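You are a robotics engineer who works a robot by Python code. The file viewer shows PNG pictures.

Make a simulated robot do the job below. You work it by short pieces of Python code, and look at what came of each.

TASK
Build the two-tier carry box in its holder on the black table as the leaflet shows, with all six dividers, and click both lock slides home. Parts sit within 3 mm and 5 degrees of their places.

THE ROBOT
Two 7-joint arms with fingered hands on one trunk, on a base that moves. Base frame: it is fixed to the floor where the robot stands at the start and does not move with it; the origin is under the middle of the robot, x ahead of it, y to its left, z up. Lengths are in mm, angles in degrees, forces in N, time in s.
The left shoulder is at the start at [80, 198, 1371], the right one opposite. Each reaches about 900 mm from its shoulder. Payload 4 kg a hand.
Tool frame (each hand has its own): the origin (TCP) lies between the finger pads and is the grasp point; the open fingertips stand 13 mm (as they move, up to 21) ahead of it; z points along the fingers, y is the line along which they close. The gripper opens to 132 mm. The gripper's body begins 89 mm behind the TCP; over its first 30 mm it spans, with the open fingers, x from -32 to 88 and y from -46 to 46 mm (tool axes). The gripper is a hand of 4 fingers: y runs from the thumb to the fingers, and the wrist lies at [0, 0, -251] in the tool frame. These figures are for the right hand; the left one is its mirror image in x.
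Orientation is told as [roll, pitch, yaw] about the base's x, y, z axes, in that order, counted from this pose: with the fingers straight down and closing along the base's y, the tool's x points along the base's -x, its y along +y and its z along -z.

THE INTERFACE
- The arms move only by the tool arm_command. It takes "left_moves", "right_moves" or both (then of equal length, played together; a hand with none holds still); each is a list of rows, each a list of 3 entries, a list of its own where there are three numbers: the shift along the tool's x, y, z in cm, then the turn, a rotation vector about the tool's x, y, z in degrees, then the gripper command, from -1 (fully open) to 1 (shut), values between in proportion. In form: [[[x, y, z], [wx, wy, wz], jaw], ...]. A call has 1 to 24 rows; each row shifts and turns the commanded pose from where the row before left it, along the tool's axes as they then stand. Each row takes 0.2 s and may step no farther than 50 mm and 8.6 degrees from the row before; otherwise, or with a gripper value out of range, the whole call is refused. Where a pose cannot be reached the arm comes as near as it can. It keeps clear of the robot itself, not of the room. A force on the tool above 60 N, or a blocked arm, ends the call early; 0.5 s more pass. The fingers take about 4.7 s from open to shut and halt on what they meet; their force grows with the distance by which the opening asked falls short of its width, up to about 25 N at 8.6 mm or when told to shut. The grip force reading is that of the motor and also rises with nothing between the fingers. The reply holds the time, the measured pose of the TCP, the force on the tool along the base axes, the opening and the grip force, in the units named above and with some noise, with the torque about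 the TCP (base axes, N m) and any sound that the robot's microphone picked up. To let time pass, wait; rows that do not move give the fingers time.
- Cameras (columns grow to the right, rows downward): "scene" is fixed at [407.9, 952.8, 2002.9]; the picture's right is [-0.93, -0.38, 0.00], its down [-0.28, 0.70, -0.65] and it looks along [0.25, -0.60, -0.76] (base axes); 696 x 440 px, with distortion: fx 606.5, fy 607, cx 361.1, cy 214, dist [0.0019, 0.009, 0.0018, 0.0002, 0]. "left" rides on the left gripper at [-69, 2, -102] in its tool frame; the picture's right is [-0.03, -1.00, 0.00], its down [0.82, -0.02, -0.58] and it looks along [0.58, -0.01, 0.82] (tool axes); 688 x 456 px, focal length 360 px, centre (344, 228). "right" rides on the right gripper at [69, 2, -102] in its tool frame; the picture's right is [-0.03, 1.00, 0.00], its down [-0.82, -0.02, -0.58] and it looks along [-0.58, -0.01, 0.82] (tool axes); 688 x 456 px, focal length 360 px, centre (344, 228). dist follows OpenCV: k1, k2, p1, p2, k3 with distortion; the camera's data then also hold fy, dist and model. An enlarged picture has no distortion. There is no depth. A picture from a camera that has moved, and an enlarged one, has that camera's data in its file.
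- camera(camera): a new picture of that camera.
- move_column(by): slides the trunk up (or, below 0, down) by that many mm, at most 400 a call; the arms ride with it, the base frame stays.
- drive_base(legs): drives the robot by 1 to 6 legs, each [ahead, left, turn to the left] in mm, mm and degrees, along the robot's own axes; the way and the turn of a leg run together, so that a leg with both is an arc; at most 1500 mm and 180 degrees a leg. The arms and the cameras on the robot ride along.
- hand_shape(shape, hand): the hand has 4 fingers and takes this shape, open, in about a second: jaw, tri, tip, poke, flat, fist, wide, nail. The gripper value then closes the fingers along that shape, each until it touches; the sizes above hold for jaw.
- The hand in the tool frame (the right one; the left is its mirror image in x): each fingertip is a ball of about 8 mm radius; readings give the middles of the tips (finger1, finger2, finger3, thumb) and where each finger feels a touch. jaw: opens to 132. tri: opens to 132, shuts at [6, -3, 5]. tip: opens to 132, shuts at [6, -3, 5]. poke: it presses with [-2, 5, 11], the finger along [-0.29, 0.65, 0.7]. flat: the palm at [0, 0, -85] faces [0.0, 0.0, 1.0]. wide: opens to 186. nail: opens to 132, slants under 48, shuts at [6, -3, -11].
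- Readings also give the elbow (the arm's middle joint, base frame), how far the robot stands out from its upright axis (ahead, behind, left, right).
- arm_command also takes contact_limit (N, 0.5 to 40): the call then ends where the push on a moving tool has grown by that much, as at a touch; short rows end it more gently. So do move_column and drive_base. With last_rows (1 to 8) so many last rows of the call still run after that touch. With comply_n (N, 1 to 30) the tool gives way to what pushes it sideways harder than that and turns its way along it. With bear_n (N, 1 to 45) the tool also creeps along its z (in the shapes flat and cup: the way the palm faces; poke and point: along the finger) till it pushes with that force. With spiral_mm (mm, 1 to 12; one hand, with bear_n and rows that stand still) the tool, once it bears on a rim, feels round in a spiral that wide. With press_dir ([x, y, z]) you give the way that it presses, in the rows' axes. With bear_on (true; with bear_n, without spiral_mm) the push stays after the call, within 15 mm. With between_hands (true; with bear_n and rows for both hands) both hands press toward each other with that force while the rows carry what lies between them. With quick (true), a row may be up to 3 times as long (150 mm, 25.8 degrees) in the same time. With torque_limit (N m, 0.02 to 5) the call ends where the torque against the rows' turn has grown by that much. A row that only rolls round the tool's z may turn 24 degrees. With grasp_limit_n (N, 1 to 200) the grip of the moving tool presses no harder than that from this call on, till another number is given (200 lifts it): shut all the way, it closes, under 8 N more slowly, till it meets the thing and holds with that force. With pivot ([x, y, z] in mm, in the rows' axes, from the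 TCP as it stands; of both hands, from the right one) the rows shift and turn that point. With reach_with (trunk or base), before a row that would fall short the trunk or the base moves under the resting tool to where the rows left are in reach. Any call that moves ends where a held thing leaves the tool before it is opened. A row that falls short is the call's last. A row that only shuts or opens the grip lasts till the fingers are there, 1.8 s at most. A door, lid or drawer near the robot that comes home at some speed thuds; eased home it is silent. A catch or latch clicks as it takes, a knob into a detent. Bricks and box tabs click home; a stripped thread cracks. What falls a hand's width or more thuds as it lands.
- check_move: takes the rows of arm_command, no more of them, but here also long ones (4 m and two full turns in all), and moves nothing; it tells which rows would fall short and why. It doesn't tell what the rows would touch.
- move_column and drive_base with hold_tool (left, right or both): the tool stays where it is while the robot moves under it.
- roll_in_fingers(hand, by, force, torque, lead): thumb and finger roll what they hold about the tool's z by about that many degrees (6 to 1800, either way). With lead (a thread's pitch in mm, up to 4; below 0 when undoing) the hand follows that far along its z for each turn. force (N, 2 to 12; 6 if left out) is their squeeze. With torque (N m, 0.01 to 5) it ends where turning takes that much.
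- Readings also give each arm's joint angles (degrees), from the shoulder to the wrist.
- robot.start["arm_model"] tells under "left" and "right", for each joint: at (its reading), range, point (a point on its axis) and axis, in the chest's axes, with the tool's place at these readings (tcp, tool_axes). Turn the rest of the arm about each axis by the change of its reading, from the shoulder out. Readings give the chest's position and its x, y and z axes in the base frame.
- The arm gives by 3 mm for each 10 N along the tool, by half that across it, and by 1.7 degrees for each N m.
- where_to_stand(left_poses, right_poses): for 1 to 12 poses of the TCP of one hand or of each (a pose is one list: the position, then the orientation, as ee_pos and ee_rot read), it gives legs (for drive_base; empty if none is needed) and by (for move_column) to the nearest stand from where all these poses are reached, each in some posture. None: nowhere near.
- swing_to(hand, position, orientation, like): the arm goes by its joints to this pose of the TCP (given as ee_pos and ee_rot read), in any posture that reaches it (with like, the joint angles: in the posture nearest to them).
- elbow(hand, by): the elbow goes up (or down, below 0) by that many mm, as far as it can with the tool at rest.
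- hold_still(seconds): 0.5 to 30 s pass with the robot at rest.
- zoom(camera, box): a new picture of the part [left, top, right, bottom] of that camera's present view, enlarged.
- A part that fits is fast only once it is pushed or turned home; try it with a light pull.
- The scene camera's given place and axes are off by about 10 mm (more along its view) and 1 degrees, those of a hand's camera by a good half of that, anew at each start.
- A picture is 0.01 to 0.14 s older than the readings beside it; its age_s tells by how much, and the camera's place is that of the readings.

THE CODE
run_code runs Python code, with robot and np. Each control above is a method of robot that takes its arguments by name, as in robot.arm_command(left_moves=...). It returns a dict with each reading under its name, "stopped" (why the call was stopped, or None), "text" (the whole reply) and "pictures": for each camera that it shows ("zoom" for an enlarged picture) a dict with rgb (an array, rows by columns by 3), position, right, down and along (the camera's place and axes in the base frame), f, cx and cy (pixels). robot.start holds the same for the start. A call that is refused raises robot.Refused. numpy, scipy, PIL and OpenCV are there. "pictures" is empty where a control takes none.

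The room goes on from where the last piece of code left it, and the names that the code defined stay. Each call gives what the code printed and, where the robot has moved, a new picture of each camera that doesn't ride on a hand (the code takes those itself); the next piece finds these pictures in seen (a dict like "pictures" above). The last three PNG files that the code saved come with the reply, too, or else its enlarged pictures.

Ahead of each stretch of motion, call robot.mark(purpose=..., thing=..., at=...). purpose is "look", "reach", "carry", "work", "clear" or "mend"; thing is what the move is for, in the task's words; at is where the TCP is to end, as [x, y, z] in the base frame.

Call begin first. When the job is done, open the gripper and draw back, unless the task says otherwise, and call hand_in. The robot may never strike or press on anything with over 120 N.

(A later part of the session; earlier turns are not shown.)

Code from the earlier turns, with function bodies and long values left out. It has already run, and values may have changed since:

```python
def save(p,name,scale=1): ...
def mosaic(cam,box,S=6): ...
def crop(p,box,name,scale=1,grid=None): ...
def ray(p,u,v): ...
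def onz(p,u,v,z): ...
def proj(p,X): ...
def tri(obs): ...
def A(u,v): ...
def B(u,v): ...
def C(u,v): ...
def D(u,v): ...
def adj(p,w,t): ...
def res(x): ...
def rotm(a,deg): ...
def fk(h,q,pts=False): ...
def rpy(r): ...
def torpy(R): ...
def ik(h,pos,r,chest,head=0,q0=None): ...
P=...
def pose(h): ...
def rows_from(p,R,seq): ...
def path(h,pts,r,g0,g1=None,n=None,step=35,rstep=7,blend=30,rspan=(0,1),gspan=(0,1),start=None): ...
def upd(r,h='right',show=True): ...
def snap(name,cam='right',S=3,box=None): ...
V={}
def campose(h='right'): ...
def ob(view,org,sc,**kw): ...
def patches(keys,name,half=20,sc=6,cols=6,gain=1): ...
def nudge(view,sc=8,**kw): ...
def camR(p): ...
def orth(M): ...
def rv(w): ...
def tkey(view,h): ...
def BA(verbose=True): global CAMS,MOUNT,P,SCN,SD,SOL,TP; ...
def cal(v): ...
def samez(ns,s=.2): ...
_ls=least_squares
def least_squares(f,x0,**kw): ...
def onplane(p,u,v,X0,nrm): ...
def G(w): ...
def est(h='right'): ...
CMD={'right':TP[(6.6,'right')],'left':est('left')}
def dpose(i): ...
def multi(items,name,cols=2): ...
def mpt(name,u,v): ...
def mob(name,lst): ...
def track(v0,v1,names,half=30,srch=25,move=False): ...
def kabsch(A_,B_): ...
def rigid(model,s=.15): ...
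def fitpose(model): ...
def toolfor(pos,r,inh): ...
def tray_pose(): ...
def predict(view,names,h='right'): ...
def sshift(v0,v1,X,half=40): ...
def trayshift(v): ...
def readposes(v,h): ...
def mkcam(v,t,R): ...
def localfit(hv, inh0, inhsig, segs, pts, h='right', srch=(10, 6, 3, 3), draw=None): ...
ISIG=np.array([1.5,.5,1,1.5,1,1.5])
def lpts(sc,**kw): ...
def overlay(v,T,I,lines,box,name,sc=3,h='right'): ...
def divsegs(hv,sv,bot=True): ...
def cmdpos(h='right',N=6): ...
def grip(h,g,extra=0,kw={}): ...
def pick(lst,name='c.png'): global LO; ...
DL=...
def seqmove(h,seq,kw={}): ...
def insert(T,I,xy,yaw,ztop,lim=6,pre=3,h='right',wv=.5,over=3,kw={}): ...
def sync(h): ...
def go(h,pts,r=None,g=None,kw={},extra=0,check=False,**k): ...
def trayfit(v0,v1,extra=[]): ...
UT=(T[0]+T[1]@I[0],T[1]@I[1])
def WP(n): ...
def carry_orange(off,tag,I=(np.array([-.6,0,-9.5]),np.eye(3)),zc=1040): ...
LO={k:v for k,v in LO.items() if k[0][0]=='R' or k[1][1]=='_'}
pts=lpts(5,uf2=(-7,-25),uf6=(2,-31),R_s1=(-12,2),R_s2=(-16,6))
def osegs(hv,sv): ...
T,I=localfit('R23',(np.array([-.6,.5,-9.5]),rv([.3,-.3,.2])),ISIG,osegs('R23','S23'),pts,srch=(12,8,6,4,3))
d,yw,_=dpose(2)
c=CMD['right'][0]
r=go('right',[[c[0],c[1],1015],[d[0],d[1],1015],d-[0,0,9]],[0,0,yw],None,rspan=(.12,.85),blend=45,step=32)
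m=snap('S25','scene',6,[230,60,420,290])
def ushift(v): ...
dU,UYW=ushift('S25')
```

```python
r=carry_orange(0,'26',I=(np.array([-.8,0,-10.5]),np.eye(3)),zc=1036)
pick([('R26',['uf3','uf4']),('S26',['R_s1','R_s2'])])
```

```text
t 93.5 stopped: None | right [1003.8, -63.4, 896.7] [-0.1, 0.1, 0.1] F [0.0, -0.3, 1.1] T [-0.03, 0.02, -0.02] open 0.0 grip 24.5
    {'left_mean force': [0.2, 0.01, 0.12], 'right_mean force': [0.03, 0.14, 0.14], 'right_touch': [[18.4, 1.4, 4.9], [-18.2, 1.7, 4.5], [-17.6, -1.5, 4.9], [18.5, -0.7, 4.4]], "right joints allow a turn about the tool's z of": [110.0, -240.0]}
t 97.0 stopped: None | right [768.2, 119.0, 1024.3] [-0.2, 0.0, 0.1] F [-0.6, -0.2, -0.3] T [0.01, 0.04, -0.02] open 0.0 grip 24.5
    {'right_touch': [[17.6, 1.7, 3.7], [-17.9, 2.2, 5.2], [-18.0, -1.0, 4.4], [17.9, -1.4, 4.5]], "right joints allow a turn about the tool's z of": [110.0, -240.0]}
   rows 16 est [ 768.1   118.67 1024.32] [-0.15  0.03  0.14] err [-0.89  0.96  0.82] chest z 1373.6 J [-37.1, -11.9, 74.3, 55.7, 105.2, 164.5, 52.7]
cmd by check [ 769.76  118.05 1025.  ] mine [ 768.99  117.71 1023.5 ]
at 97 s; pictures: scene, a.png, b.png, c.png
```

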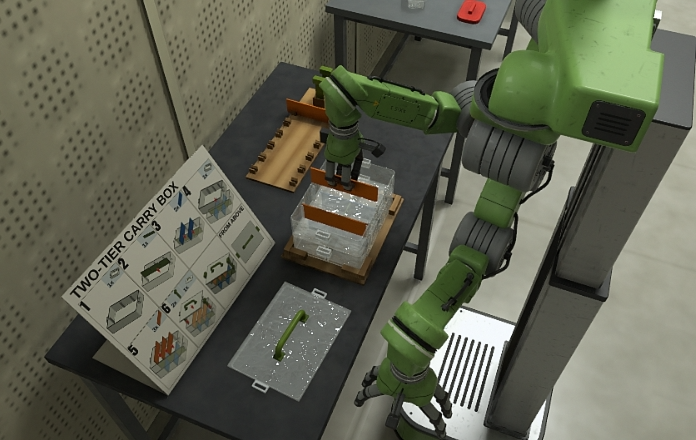

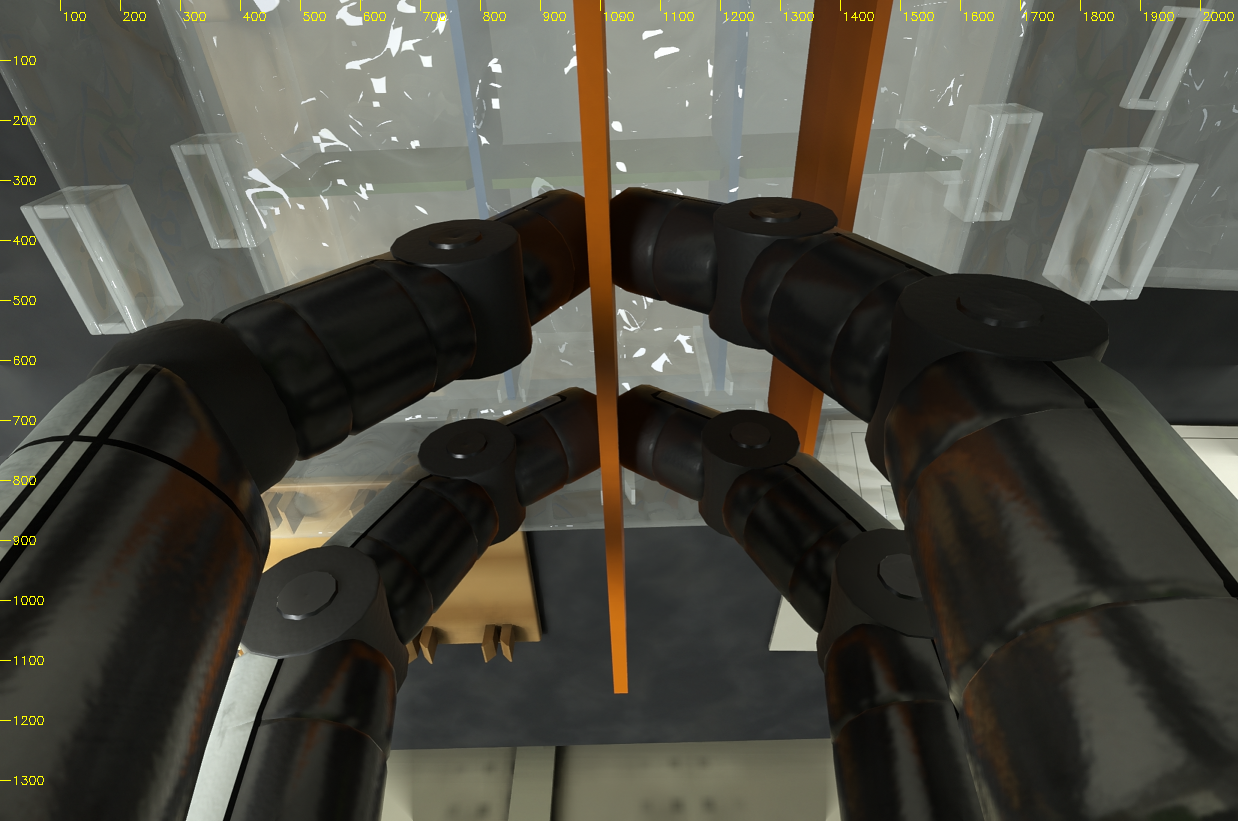

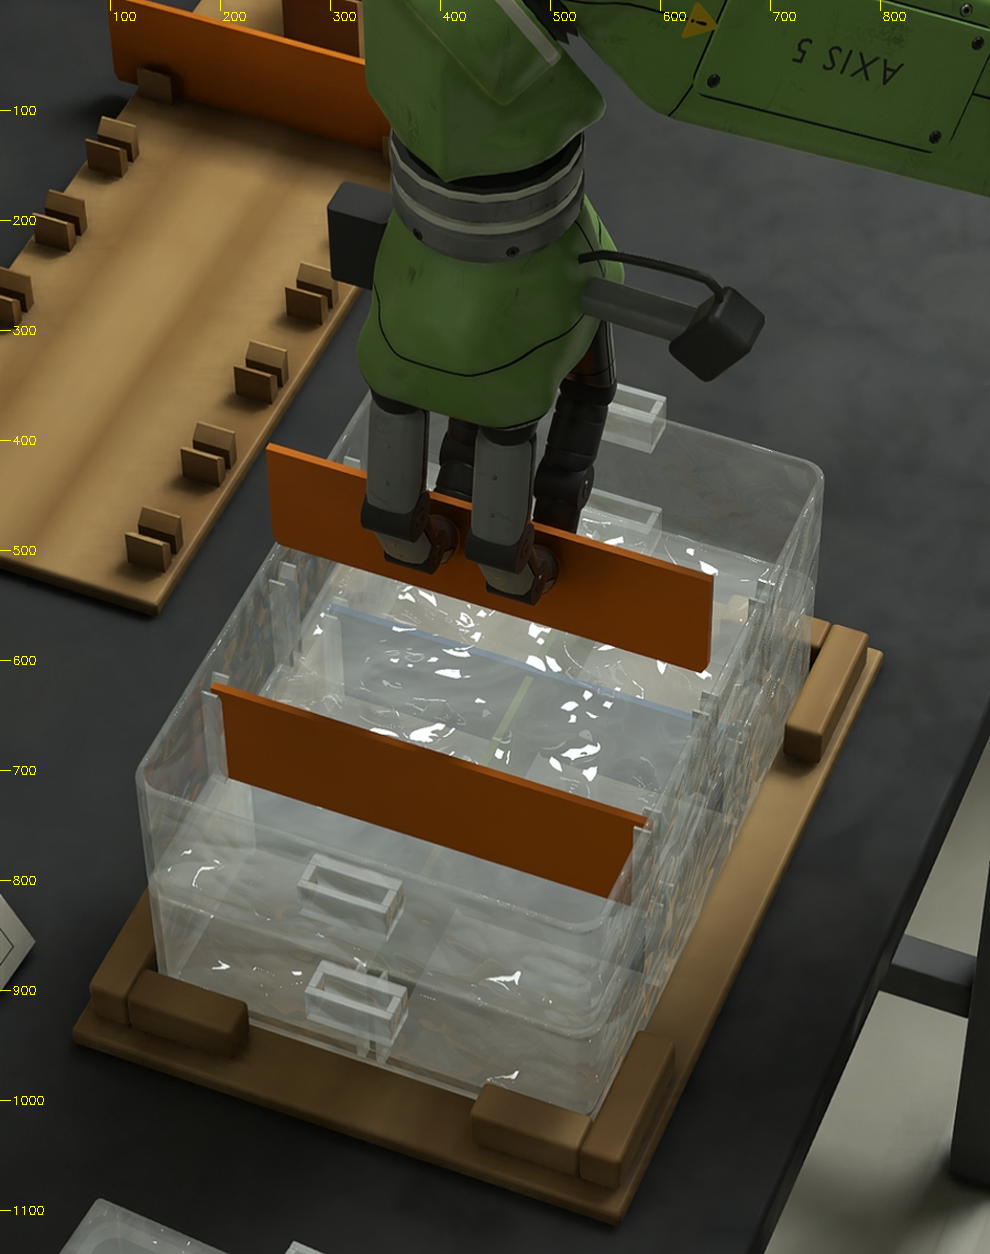

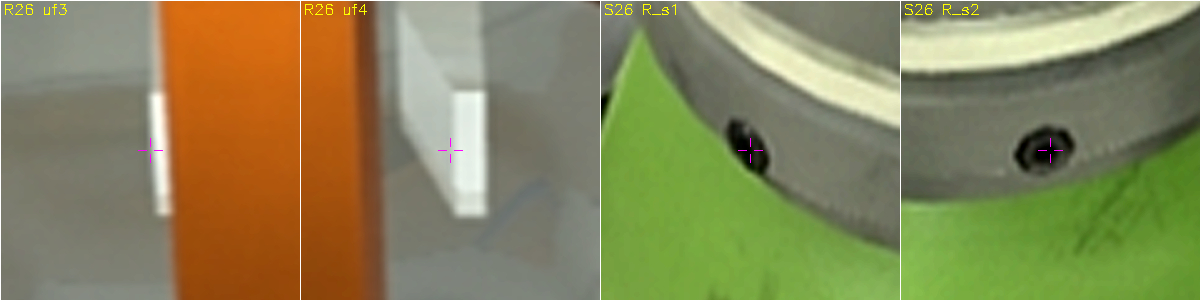

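```python
pts=lpts(5,uf4=(20,3),R_s1=(-2,-3),R_s2=(-6,0))
T,I=localfit('R26',(np.array([-.9,.2,-10.5]),rv([0,-.3,0])),ISIG,osegs('R26','S26'),pts,srch=(12,8,6,4,3))
overlay('S26',T,I,DL,[220,380,680,640],'c.png',3)
o=T[0]+T[1]@I[0]
assert np.linalg.norm((o-UT[0]-dU)[:2])<2.5 and np.abs(torpy(T[1]@I[1])).max()<1.5
r=insert(T,I,(UT[0]+dU+[.4,0,0])[:2],.07,971,wv=.3)
m=snap('R27');crop(m,[0,0,2064,1368],'a.png',0.6,100)
m=snap('S27','scene',6,[270,110,420,290]);crop(m,[0,0,900,1080],'b.png',1.1,100)
```

```text
edge res [(-0.3, 0.1), (0.0, 0.1), (-0.0, 0.1), (0.0, 0.1), (-0.2, 0.2), (0.0, 0.2), (-0.2, 0.1), (-0.8, 0.0), (-0.0, 0.1), (0.3, 0.0), (0.5, 0.2)]
pt res [[-0.6, 0.1], [-0.2, 0.2], [0.5, -0.5]]
tool [ 768.74  118.1  1023.45] [-0.18  0.04  0.13] d [-0.03  0.01 -0.01  0.63 -0.57 -0.87] | inh [ -2.1    0.15 -11.08] [-0.44 -0.11  0.13] | obj [ 770.84  118.29 1034.53] [ 0.26 -0.07 -0.  ]
t 100.4 stopped: None | right [769.7, 116.4, 960.2] [0.0, -0.1, 0.1] F [-0.1, 0.4, 5.4] T [0.0, 0.01, -0.03] open 0.0 grip 24.9
    {'right_touch': [[17.8, 2.4, 3.2], [-18.0, 2.3, 3.3], [-18.0, -1.2, 3.7], [19.2, -0.9, 4.2]], "right joints allow a turn about the tool's z of": [110.0, -250.0]}
   est [769.14 117.18 959.54] [ 0.04 -0.05  0.09] cmd [768.34 117.46 956.99] [-0.44  0.11  0.2 ]
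part [771.23 117.33 970.63] wanted [770.19 117.94] 971
at 100 s; pictures: scene, c.png, a.png, b.png
```

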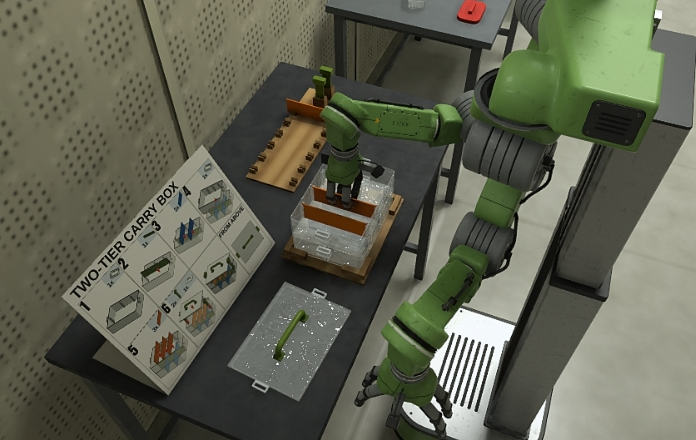

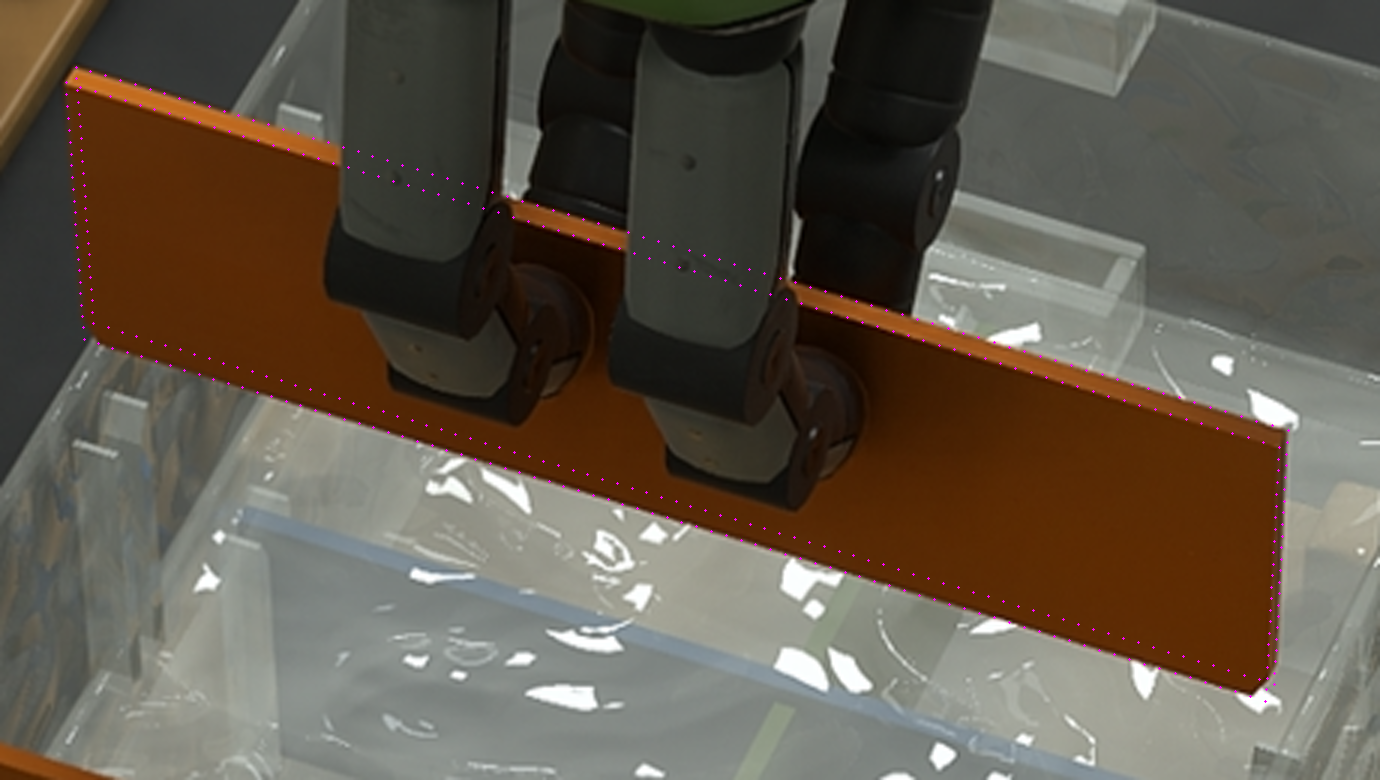

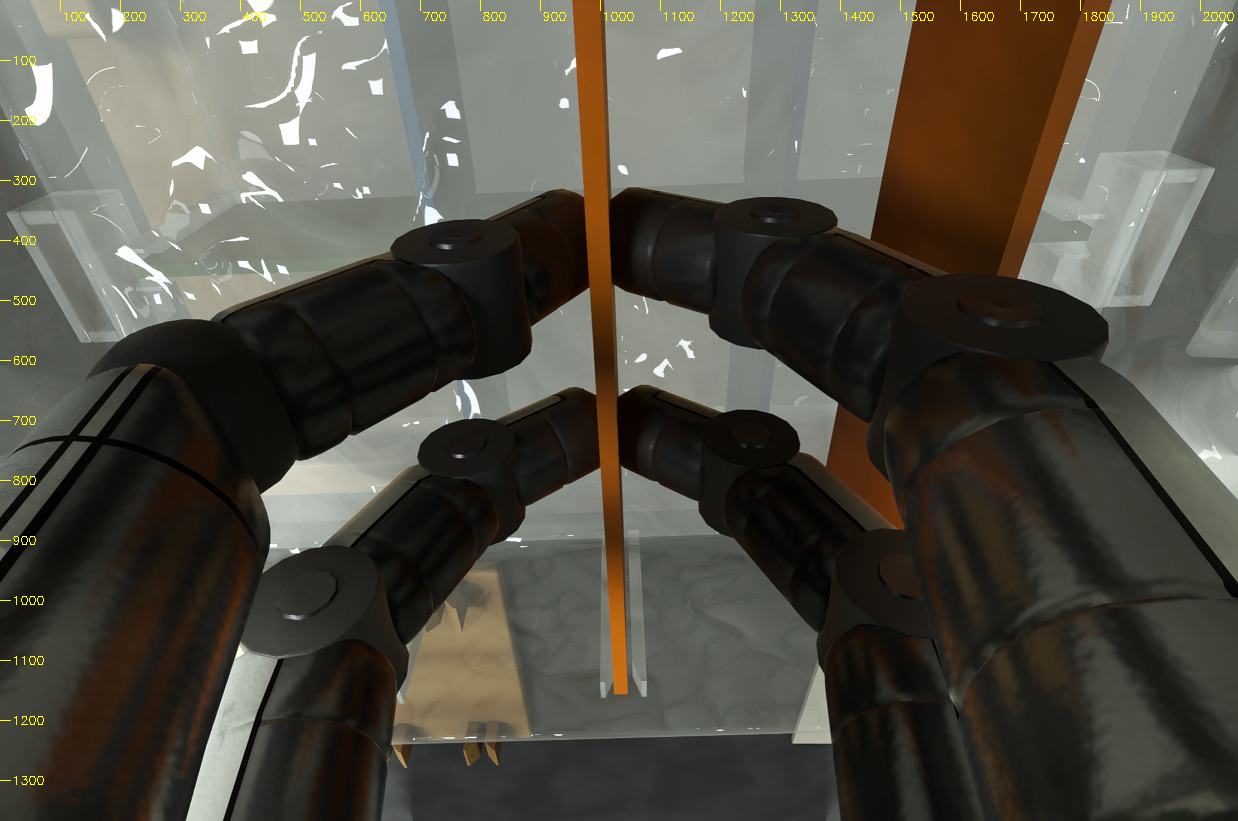

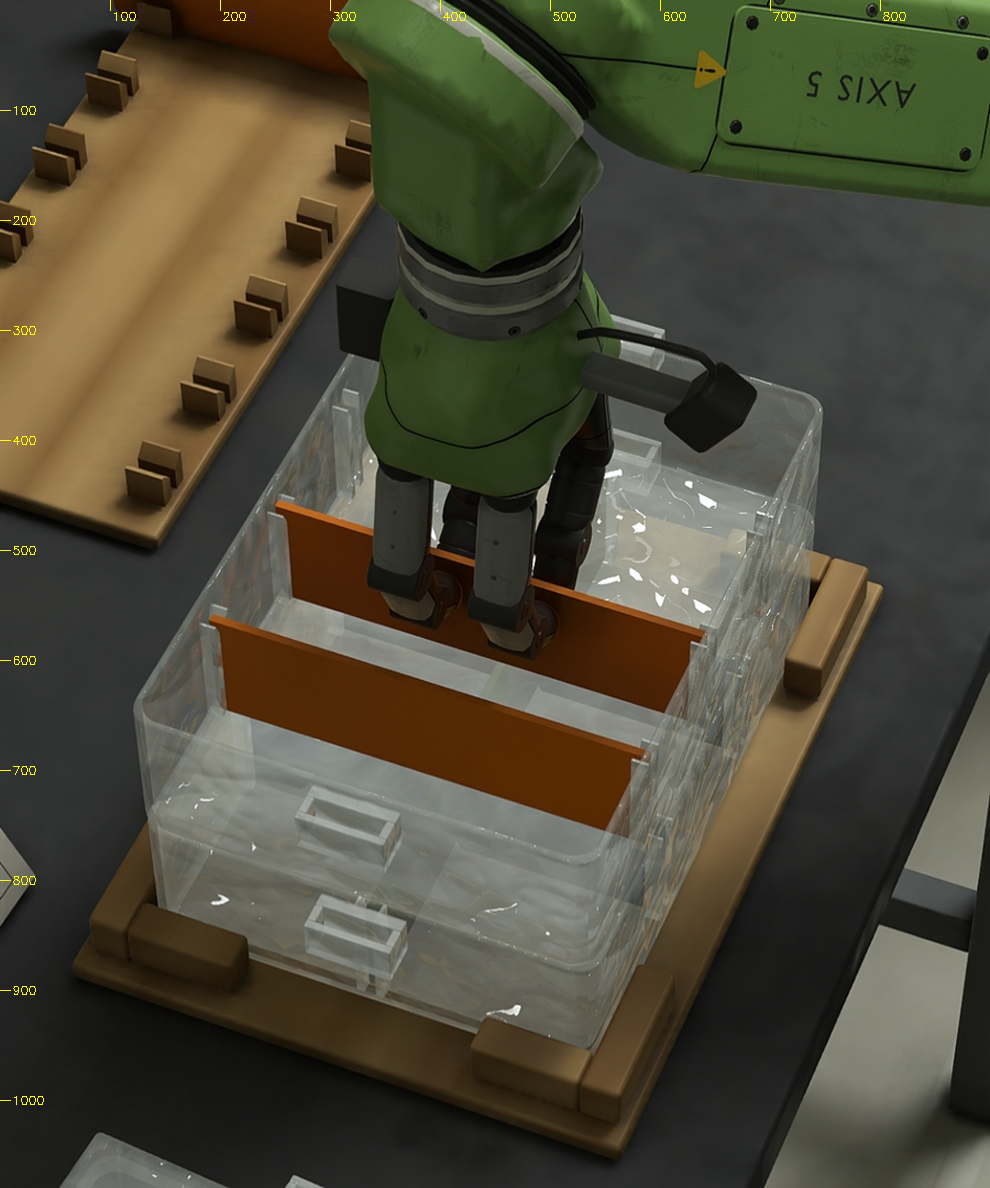

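```python
c0=cal('M0');c2=cal('R2')
def Mc(u,v): return (c0,1600+(u+.5)/5-.5,70+(v+.5)/5-.5)
def Rc(u,v): return (c2,400+(u+.5)/2-.5,750+(v+.5)/2-.5)
SO={1:[((1,-1,1),Mc(247,404)),((1,1,1),Mc(168,503)),((1,1,0),Mc(181,652)),((-1,1,0),Mc(520,737)),((-1,-1,0),Mc(590,635)),((-1,-1,1),Mc(585,490)),
       ((-1,-1,0),Rc(540,970)),((-1,1,0),Rc(682,968)),((-1,-1,1),Rc(500,1122)),((-1,1,1),Rc(650,1120)),((1,1,0),Rc(732,1120))],
    2:[((1,-1,1),Mc(457,115)),((1,1,1),Mc(380,211)),((1,1,0),Mc(390,357)),((-1,1,0),Mc(725,440)),((-1,-1,0),Mc(792,340)),((-1,-1,1),Mc(785,200)),
       ((-1,-1,0),Rc(133,982)),((-1,1,0),Rc(275,977)),((-1,-1,1),Rc(78,1132)),((-1,1,1),Rc(228,1130)),((1,1,0),Rc(350,1128))]}
SL={}
for k in SO:
    f=lambda x:np.concatenate([proj(c,x[:3]+np.array(s)*x[3:6])-[u,v] for s,(c,u,v) in SO[k]])
    s=_ls(f,[1004,-260,955,18,9,20]);SL[k]=s.x;print(k,s.x,s.fun.std())
print([P[n] for n in('h1a','h1b','h1c','h2a','h2b','h2c')])
y1=(P['h1a'][1]+P['h1b'][1])/2
print([onplane(*Mc(*uv),[0,y1+2.5,0],[0,1,0]) for uv in((256,670),(274,1060),(490,740),(505,1130))])
print([onplane(*Rc(*uv),[993,0,0],[1,0,0]) for uv in((696,622),(732,621),(606,968),(648,968),(334,632),(368,631),(205,980),(247,979))])
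print(dpose(5))
# finger joints in tool frame, from R25 (open 23) disc centres, on plane of their side faces
ct=mkcam('R25',MOUNT['right'][0],MOUNT['right'][1])
for xx in (9,10,11):
    print(xx,[onplane(ct,u*2,v*2,[x0+xx,0,0],[1,0,0]) for (u,v),x0 in(((302,201),18),((327,376),-18),((190,507),-18),((916,260),18))])
```

```text
1 [1004.9  -263.85  949.24   17.55    8.29   16.7 ] 0.7050230911612463
2 [1004.98 -311.35  949.24   17.24    8.21   16.32] 1.2049289185436942
[array([ 987.31, -272.32,  902.02]), array([ 987.39, -251.74,  902.02]), array([1023.18, -251.8 ,  902.09]), array([ 987.4 , -324.19,  902.06]), array([ 987.36, -303.54,  902.05]), array([1023.25, -303.66,  902.05])]
[array([1016.35, -259.53,  945.86]), array([1016.79, -259.53,  899.64]), array([ 992.54, -259.53,  944.9 ]), array([ 992.8 , -259.53,  898.7 ])]
[array([ 993.  , -265.34,  897.66]), array([ 993.  , -260.38,  897.65]), array([ 993.  , -266.35,  945.8 ]), array([ 993.  , -261.3 ,  945.93]), array([ 993.  , -315.28,  897.76]), array([ 993.  , -310.59,  897.74]), array([ 993.  , -314.29,  946.01]), array([ 993.  , -309.26,  946.02])]
(array([1005.32, -212.2 ,  907.12]), np.float64(0.12285615106175488), np.float64(162.25412037872937))
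9 [array([ 27.  , -29.55, -16.17]), array([ -9.  , -34.9 , -13.37]), array([ -9.  , -46.89, -43.91]), array([ 27.  ,  47.29, -42.23])]
10 [array([ 28.  , -28.41, -19.  ]), array([ -8.  , -34.31, -14.66]), array([ -8.  , -46.12, -44.72]), array([ 28.  ,  45.73, -44.13])]
11 [array([ 29.  , -27.26, -21.82]), array([ -7.  , -33.72, -15.94]), array([ -7.  , -45.35, -45.53]), array([ 29.  ,  44.17, -46.04])]
at 100 s; pictures: none, as the robot has not moved
```

```python
print('clip top',onplane(c0,*A(551,1176),[0,37.1+9,0],[0,1,0]),onplane(c0,*A(610,1193),[0,37.1+9,0],[0,1,0]))
robot.mark(purpose='clear',thing='orange divider',at=[769,118,1015])
r=grip('right',G(21));assert r['right_opening']>15
d,yw,_=dpose(5);tg=d+[-45,0,-7.5]
robot.mark(purpose='reach',thing='orange divider',at=[float(v) for v in tg])
c=CMD['right'][0]
r=go('right',[[c[0],c[1],1015],[tg[0]-22,tg[1]+6,1015],tg+[-6,0,30]],[0,-10,yw],None,rspan=(.15,.85),blend=45,step=32)
sync('right')
r=go('right',[tg],[0,-10,yw],None,n=4,kw=dict(contact_limit=4))
m=snap('R28');crop(m,[0,0,2064,1368],'a.png',0.6,100)
m=snap('S28','scene',6,[230,40,420,290]);crop(m,[0,0,1140,1500],'b.png',1,100)
dU,UYW=ushift('S28');print(dU,UYW)
```

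```text
clip top [954.28  46.1  877.27] [936.86  46.1  877.73]
t 102.7 stopped: None | right [770.2, 115.9, 960.1] [-0.1, 0.2, 0.0] F [-0.1, -0.6, 1.3] T [0.0, 0.01, 0.02] open 22.8 grip 0.0
    {'left_mean force': [0.1, 0.06, -0.01], 'right_mean force': [-0.13, 0.44, 0.6], "right joints allow a turn about the tool's z of": [110.0, -250.0]}
t 106.8 stopped: None | right [953.3, -213.2, 927.9] [0.1, -9.7, 0.0] F [-0.4, 0.3, -0.3] T [0.01, -0.02, 0.03] open 22.8 grip 0.1
    {"right joints allow a turn about the tool's z of": [130.0, -220.0]}
   rows 16 est [ 952.84 -213.08  927.65] [ 0.16 -9.74 -0.02] err [-1.48 -0.88 -1.97] chest z 1377.0 J [9.8, 5.1, 49.7, 48.1, 144.0, 114.3, 43.1]
sync right [ 952.84 -213.08  927.65] [ 0.16 -9.74 -0.02] cmd [ 953.02 -212.71  928.03]
t 108.4 stopped: None | right [959.6, -211.6, 898.5] [0.3, -10.0, 0.1] F [-0.2, -0.1, 0.5] T [-0.04, 0.01, -0.01] open 22.8 grip 0.1
    {"right joints allow a turn about the tool's z of": [130.0, -220.0]}
   rows 4 est [ 959.58 -211.25  898.43] [  0.3  -10.01   0.1 ] err [-0.74  0.95 -1.19] chest z 1377.0 J [9.6, 7.6, 44.5, 46.8, 147.3, 108.2, 46.2]
upper shift (array([-0.07, -0.52, -0.  ]), 0.91) (array([-0.31, -0.59, -0.  ]), 0.99)
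[-0.06 -0.63 -0.  ] 0.011383814430854754
at 108 s; pictures: scene, a.png, b.png
```

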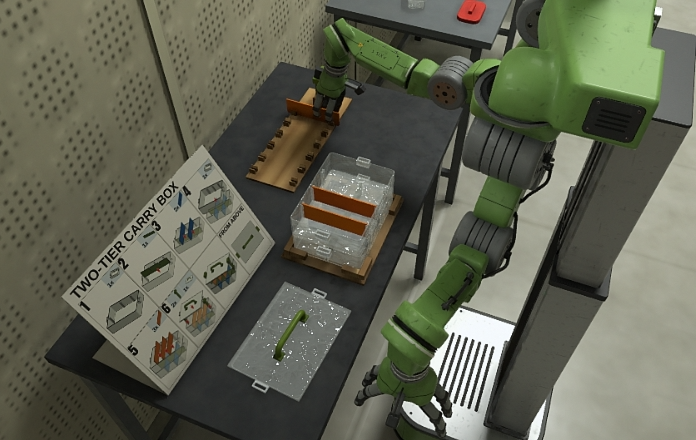

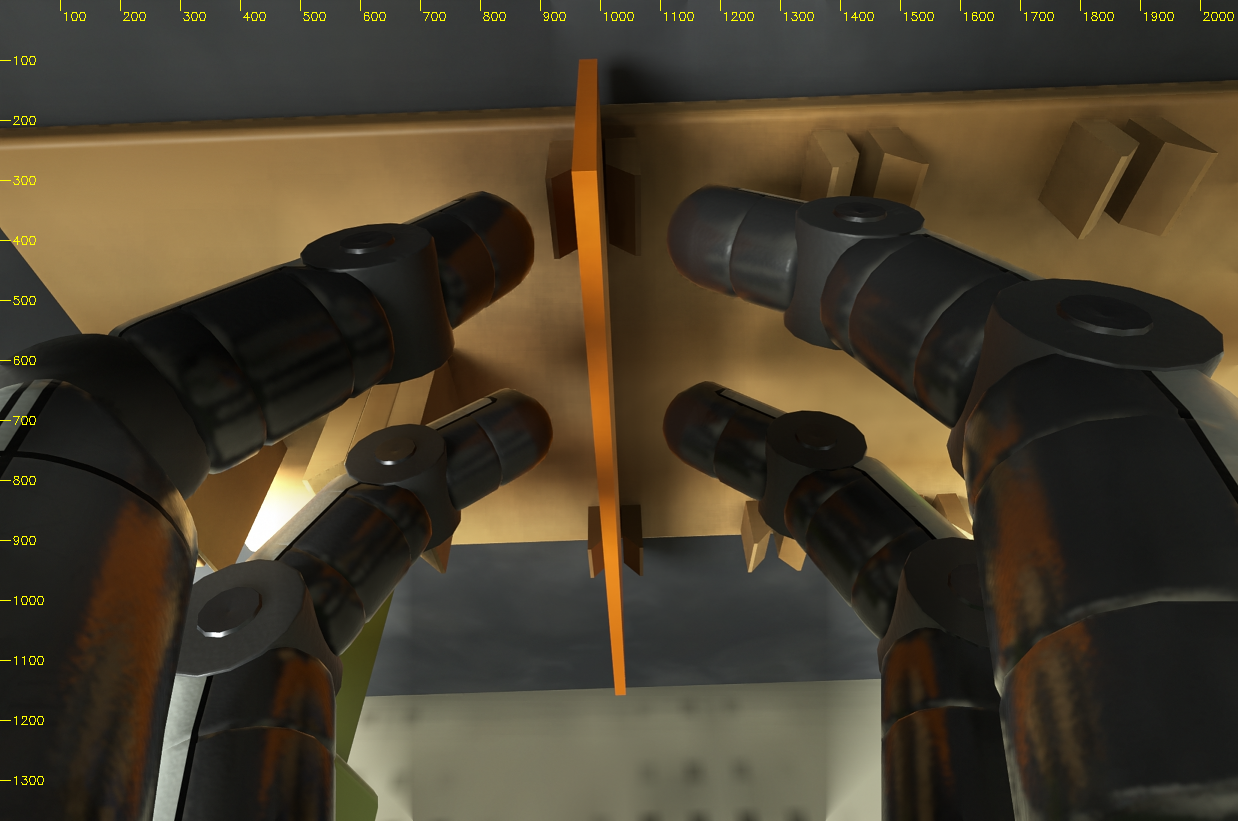

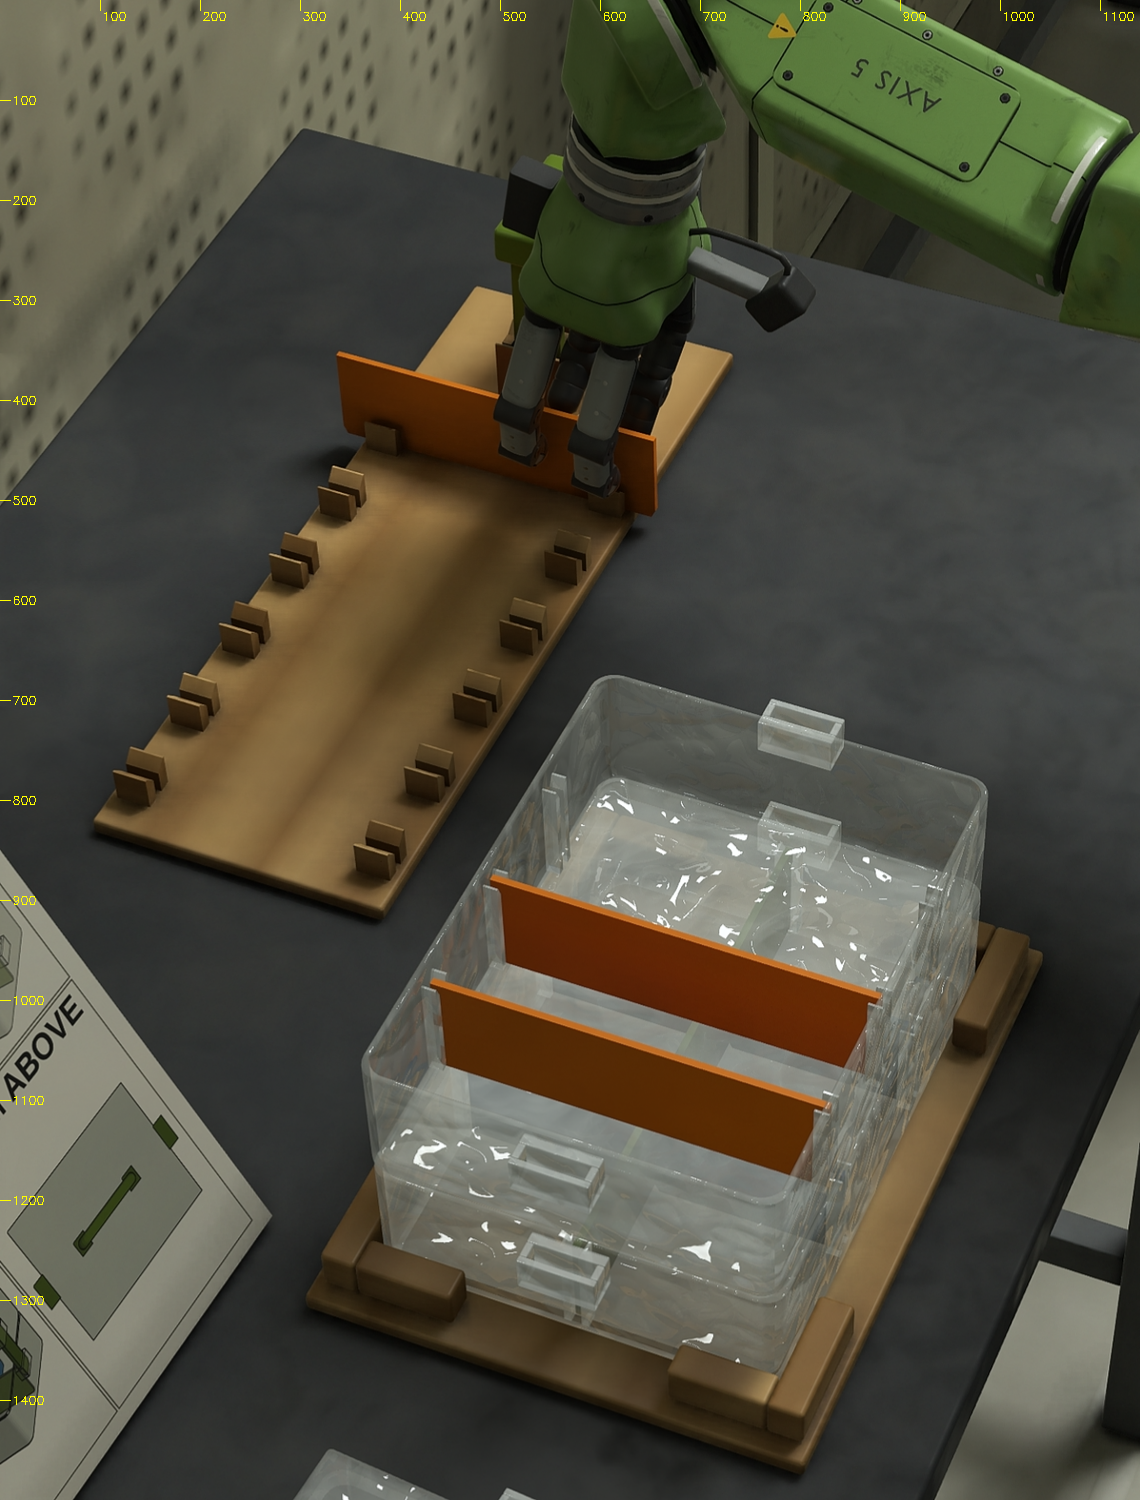

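```python
CMD['right']=(cmdpos(),CMD['right'][1])
e=est();d,yw,_=dpose(5);I5=(e[1].T@(d-e[0]),e[1].T@rpy([0,0,yw]));I5[0][1]=0;print(I5[0])
tg=UT[0]+dU+[0,-55.8,0];t,R=toolfor([tg[0],tg[1],1034],[0,0,0.02],I5);c=CMD['right'][0]
W=[[c[0]-3,c[1],c[2]+30],[c[0]-20,c[1]+25,1038],[t[0],t[1],1038],t]
go('right',W,R,blend=30,step=30,extra=1,check=True)
r=grip('right',1);assert r['right_finger_force']>15
robot.mark(purpose='carry',thing='orange divider',at=[float(t[0]),float(t[1]),962])
r=go('right',W,R,blend=30,step=30,extra=1)
print('cmd by check',cmdpos(),'mine',CMD['right'][0])
m=snap('R29');crop(m,[0,0,2064,1368],'a.png',0.6,100)
m=snap('S29','scene',6,[270,100,420,290]);crop(m,[0,0,900,1140],'b.png',1.1,100)
pick([('R29',['uf1','uf2','un1','un2','un3','un4']),('S29',['R_s1','R_s2'])])
```

```text
[-46.56   0.    -0.61]
17 every row is in reach
right fingertips at the last pose, as now bent (base frame): [[708.0, 81.0, 1017.0], [744.0, 80.0, 1023.0], [744.0, 44.0, 1023.0], [708.0, 44.0, 1017.0]]
t 110.2 stopped: None | right [959.5, -211.4, 898.4] [0.3, -10.0, 0.1] F [-0.1, -0.9, -0.7] T [-0.02, -0.03, -0.02] open 2.9 grip 24.9
    {'left_mean force': [0.13, 0.02, -0.06], 'right_mean force': [0.09, 0.12, 0.11], 'right_touch': [[17.7, 1.7, 4.7], [-17.5, 1.3, 4.0], [-18.2, -1.5, 4.3], [19.2, -2.0, 3.5]], "right joints allow a turn about the tool's z of": [130.0, -220.0]}
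t 114.3 stopped: None | right [725.3, 62.1, 1024.9] [0.3, -10.0, 0.1] F [0.3, 0.2, 0.2] T [0.01, 0.01, -0.03] open 2.9 grip 25.4
    {'right_touch': [[17.8, 1.3, 3.4], [-18.1, 0.8, 3.5], [-17.6, -2.5, 3.2], [18.7, -0.8, 4.3]], "right joints allow a turn about the tool's z of": [120.0, -240.0]}
   rows 17 est [ 724.5    62.15 1025.31] [  0.26 -10.     0.05] err [-0.46  0.6   0.01] chest z 1375.1 J [-38.4, -35.5, 76.0, 83.2, 107.0, 155.3, 59.1]
cmd by check [ 725.67   61.39 1025.01] mine [ 724.96   61.55 1025.3 ]
at 114 s; pictures: scene, a.png, b.png, c.png
```

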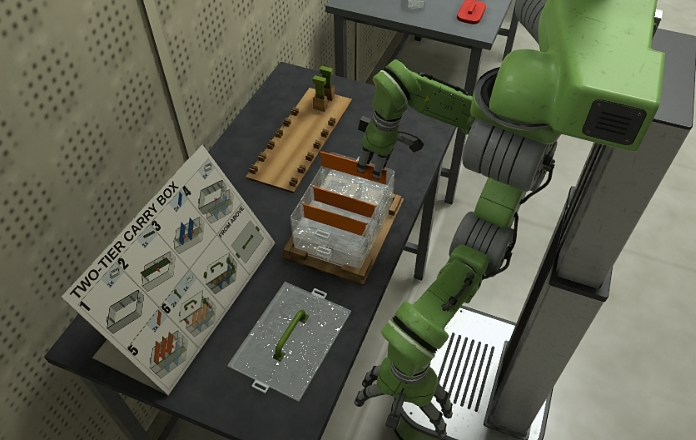

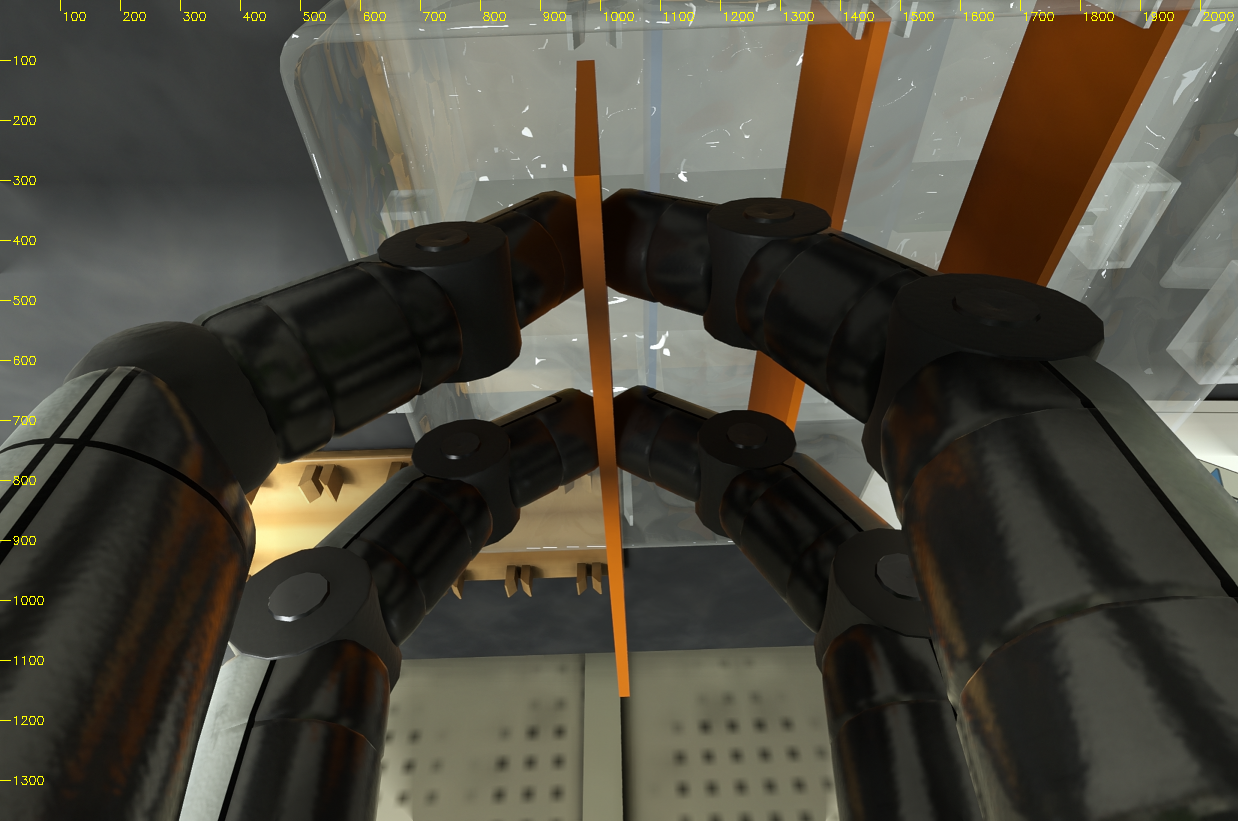

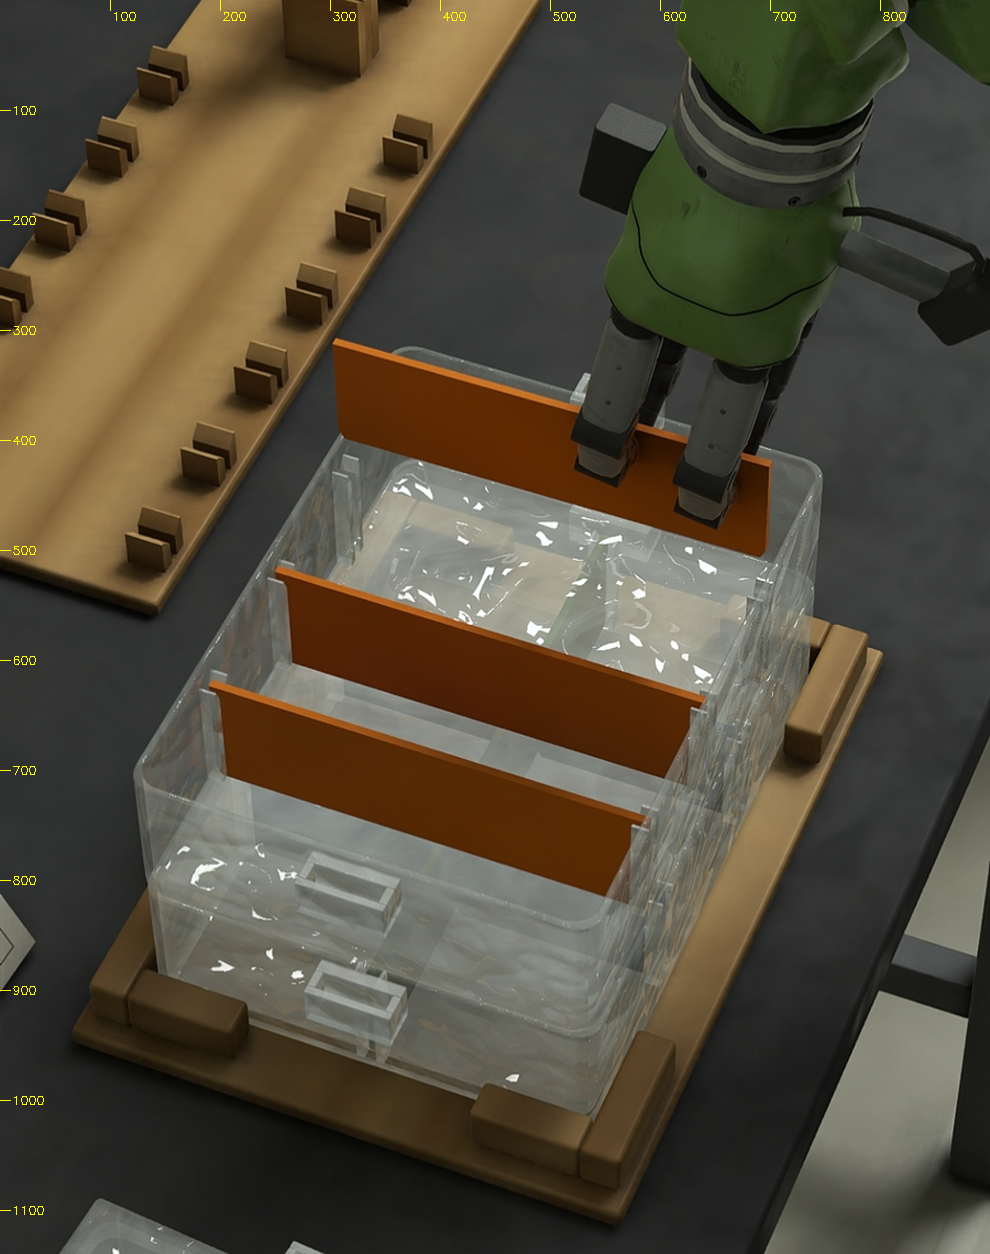

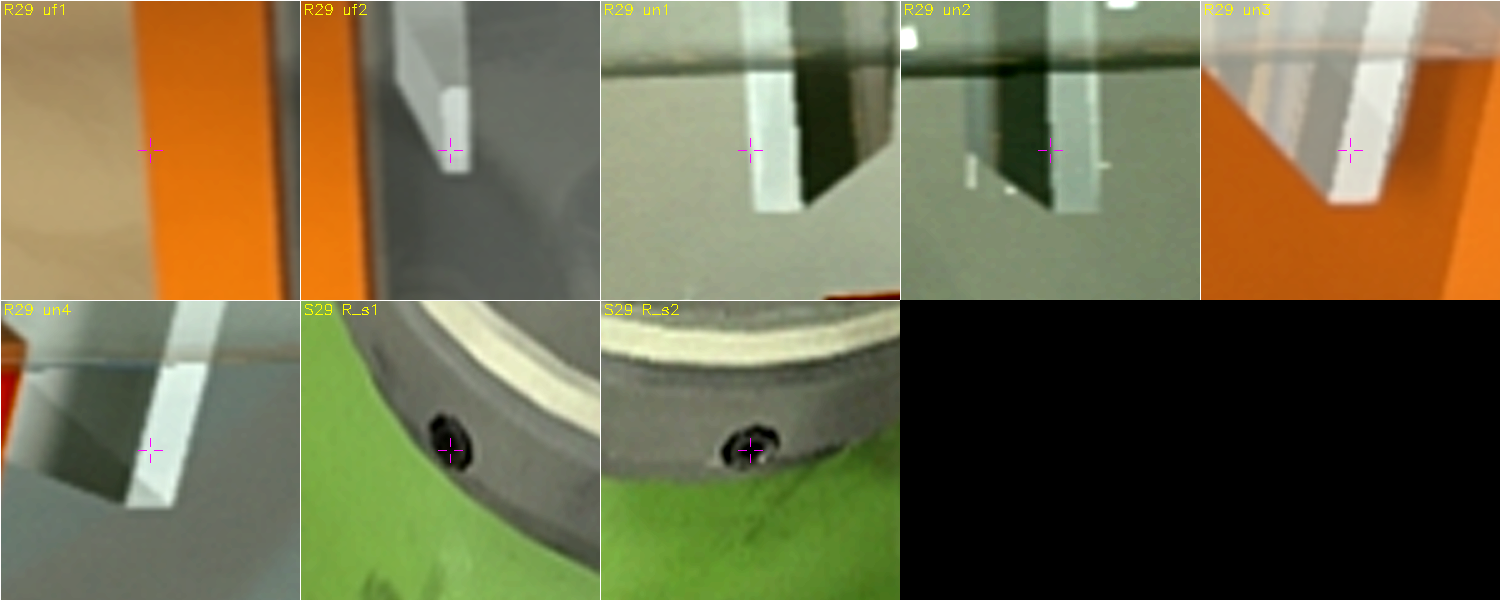

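```python
pts=lpts(5,uf2=(6,-20),R_s1=(0,-6),R_s2=(0,-2))
for n,dd in dict(un1=(28,61),un2=(27,61),un3=(3,53),un4=(-1,57)).items(): pts.append(('R29','w',WP(n)+[3.3,0,0],LO[('R29',n)]+np.array(dd)/5))
sv,hv='S29','R29';H=46.8
sg=[(sv,'o',[-79,-1.5,0],[-62,-1.5,0],12),(sv,'o',[-40,-1.5,0],[5,-1.5,0],12),(sv,'o',[-72,1.5,H],[-20,1.5,H],12),(sv,'o',[30,1.5,H],[75,1.5,H],12),(sv,'o',[-81,1.5,3],[-81,1.5,41],12),(sv,'o',[81,-1.5,3],[81,-1.5,41],12),
 (hv,'o',[81,-1.5,12],[81,-1.5,42],12),(hv,'o',[81,1.5,12],[81,1.5,42],12),(hv,'o',[-30,-1.5,0],[-79,-1.5,0],12),(hv,'o',[-81,-1,0],[-81,1,0],4),(hv,'o',[81,-1,0],[81,1,0],4),(hv,'o',[60,-1.5,0],[45,-1.5,0],8),(hv,'o',[60,1.5,0],[45,1.5,0],8)]
T,I=localfit('R29',(I5[0]+[0,.3,0],rv([0,0,-.4])@I5[1]),ISIG,sg,pts,srch=(14,10,6,4,3))
overlay('S29',T,I,DL,[280,290,740,550],'c.png',3)
o=T[0]+T[1]@I[0]
assert np.linalg.norm((o-tg)[:2])<2.5 and np.abs(torpy(T[1]@I[1])).max()<1.6
r=insert(T,I,tg[:2],.02,971,wv=.35,lim=5,over=2)
m=snap('R30');crop(m,[0,0,2064,1368],'a.png',0.6,100)
m=snap('S30','scene',6,[270,110,420,290]);crop(m,[0,0,900,1080],'b.png',1.1,100)
```

```text
edge res [(-0.5, 0.0), (-0.0, 0.1), (-0.6, 0.2), (0.0, 0.1), (0.8, 0.2), (-0.5, 0.3), (0.7, 0.2), (-0.6, 0.5), (-0.2, 0.1), (-0.2, 0.0), (0.0, 0.0), (-0.5, 0.1), (2.2, 0.0)]
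pt res [[0.5, -1.8], [-2.0, -0.7], [-2.1, -1.3], [-1.2, 0.1], [-1.5, 0.1], [0.9, 1.7], [1.2, 0.9]]
tool [ 726.46   61.7  1025.14] [  0.3  -10.1    0.04] d [ 0.04 -0.11 -0.    1.95 -0.45 -0.17] | inh [-46.09  -0.36  -0.31] [ 1.23 10.1  -0.36] | obj [ 771.78   61.37 1033.53] [-0.95 -0.    0.34]
t 117.7 stopped: None | right [724.8, 61.7, 961.9] [1.4, -10.2, -0.6] F [-0.4, 0.6, 2.9] T [-0.01, 0.02, 0.03] open 2.9 grip 25.0
    {'right_touch': [[17.8, 1.2, 3.7], [-18.0, 0.9, 4.0], [-17.9, -1.6, 3.4], [18.6, -1.7, 4.0]], "right joints allow a turn about the tool's z of": [120.0, -260.0]}
   est [725.26  62.36 961.4 ] [  1.43 -10.23  -0.62] cmd [725.41  62.3  960.24] [  1.27 -10.1   -0.45]
part [770.55  61.5  969.88] wanted [770.7   61.55] 971
at 118 s; pictures: scene, c.png, a.png, b.png
```

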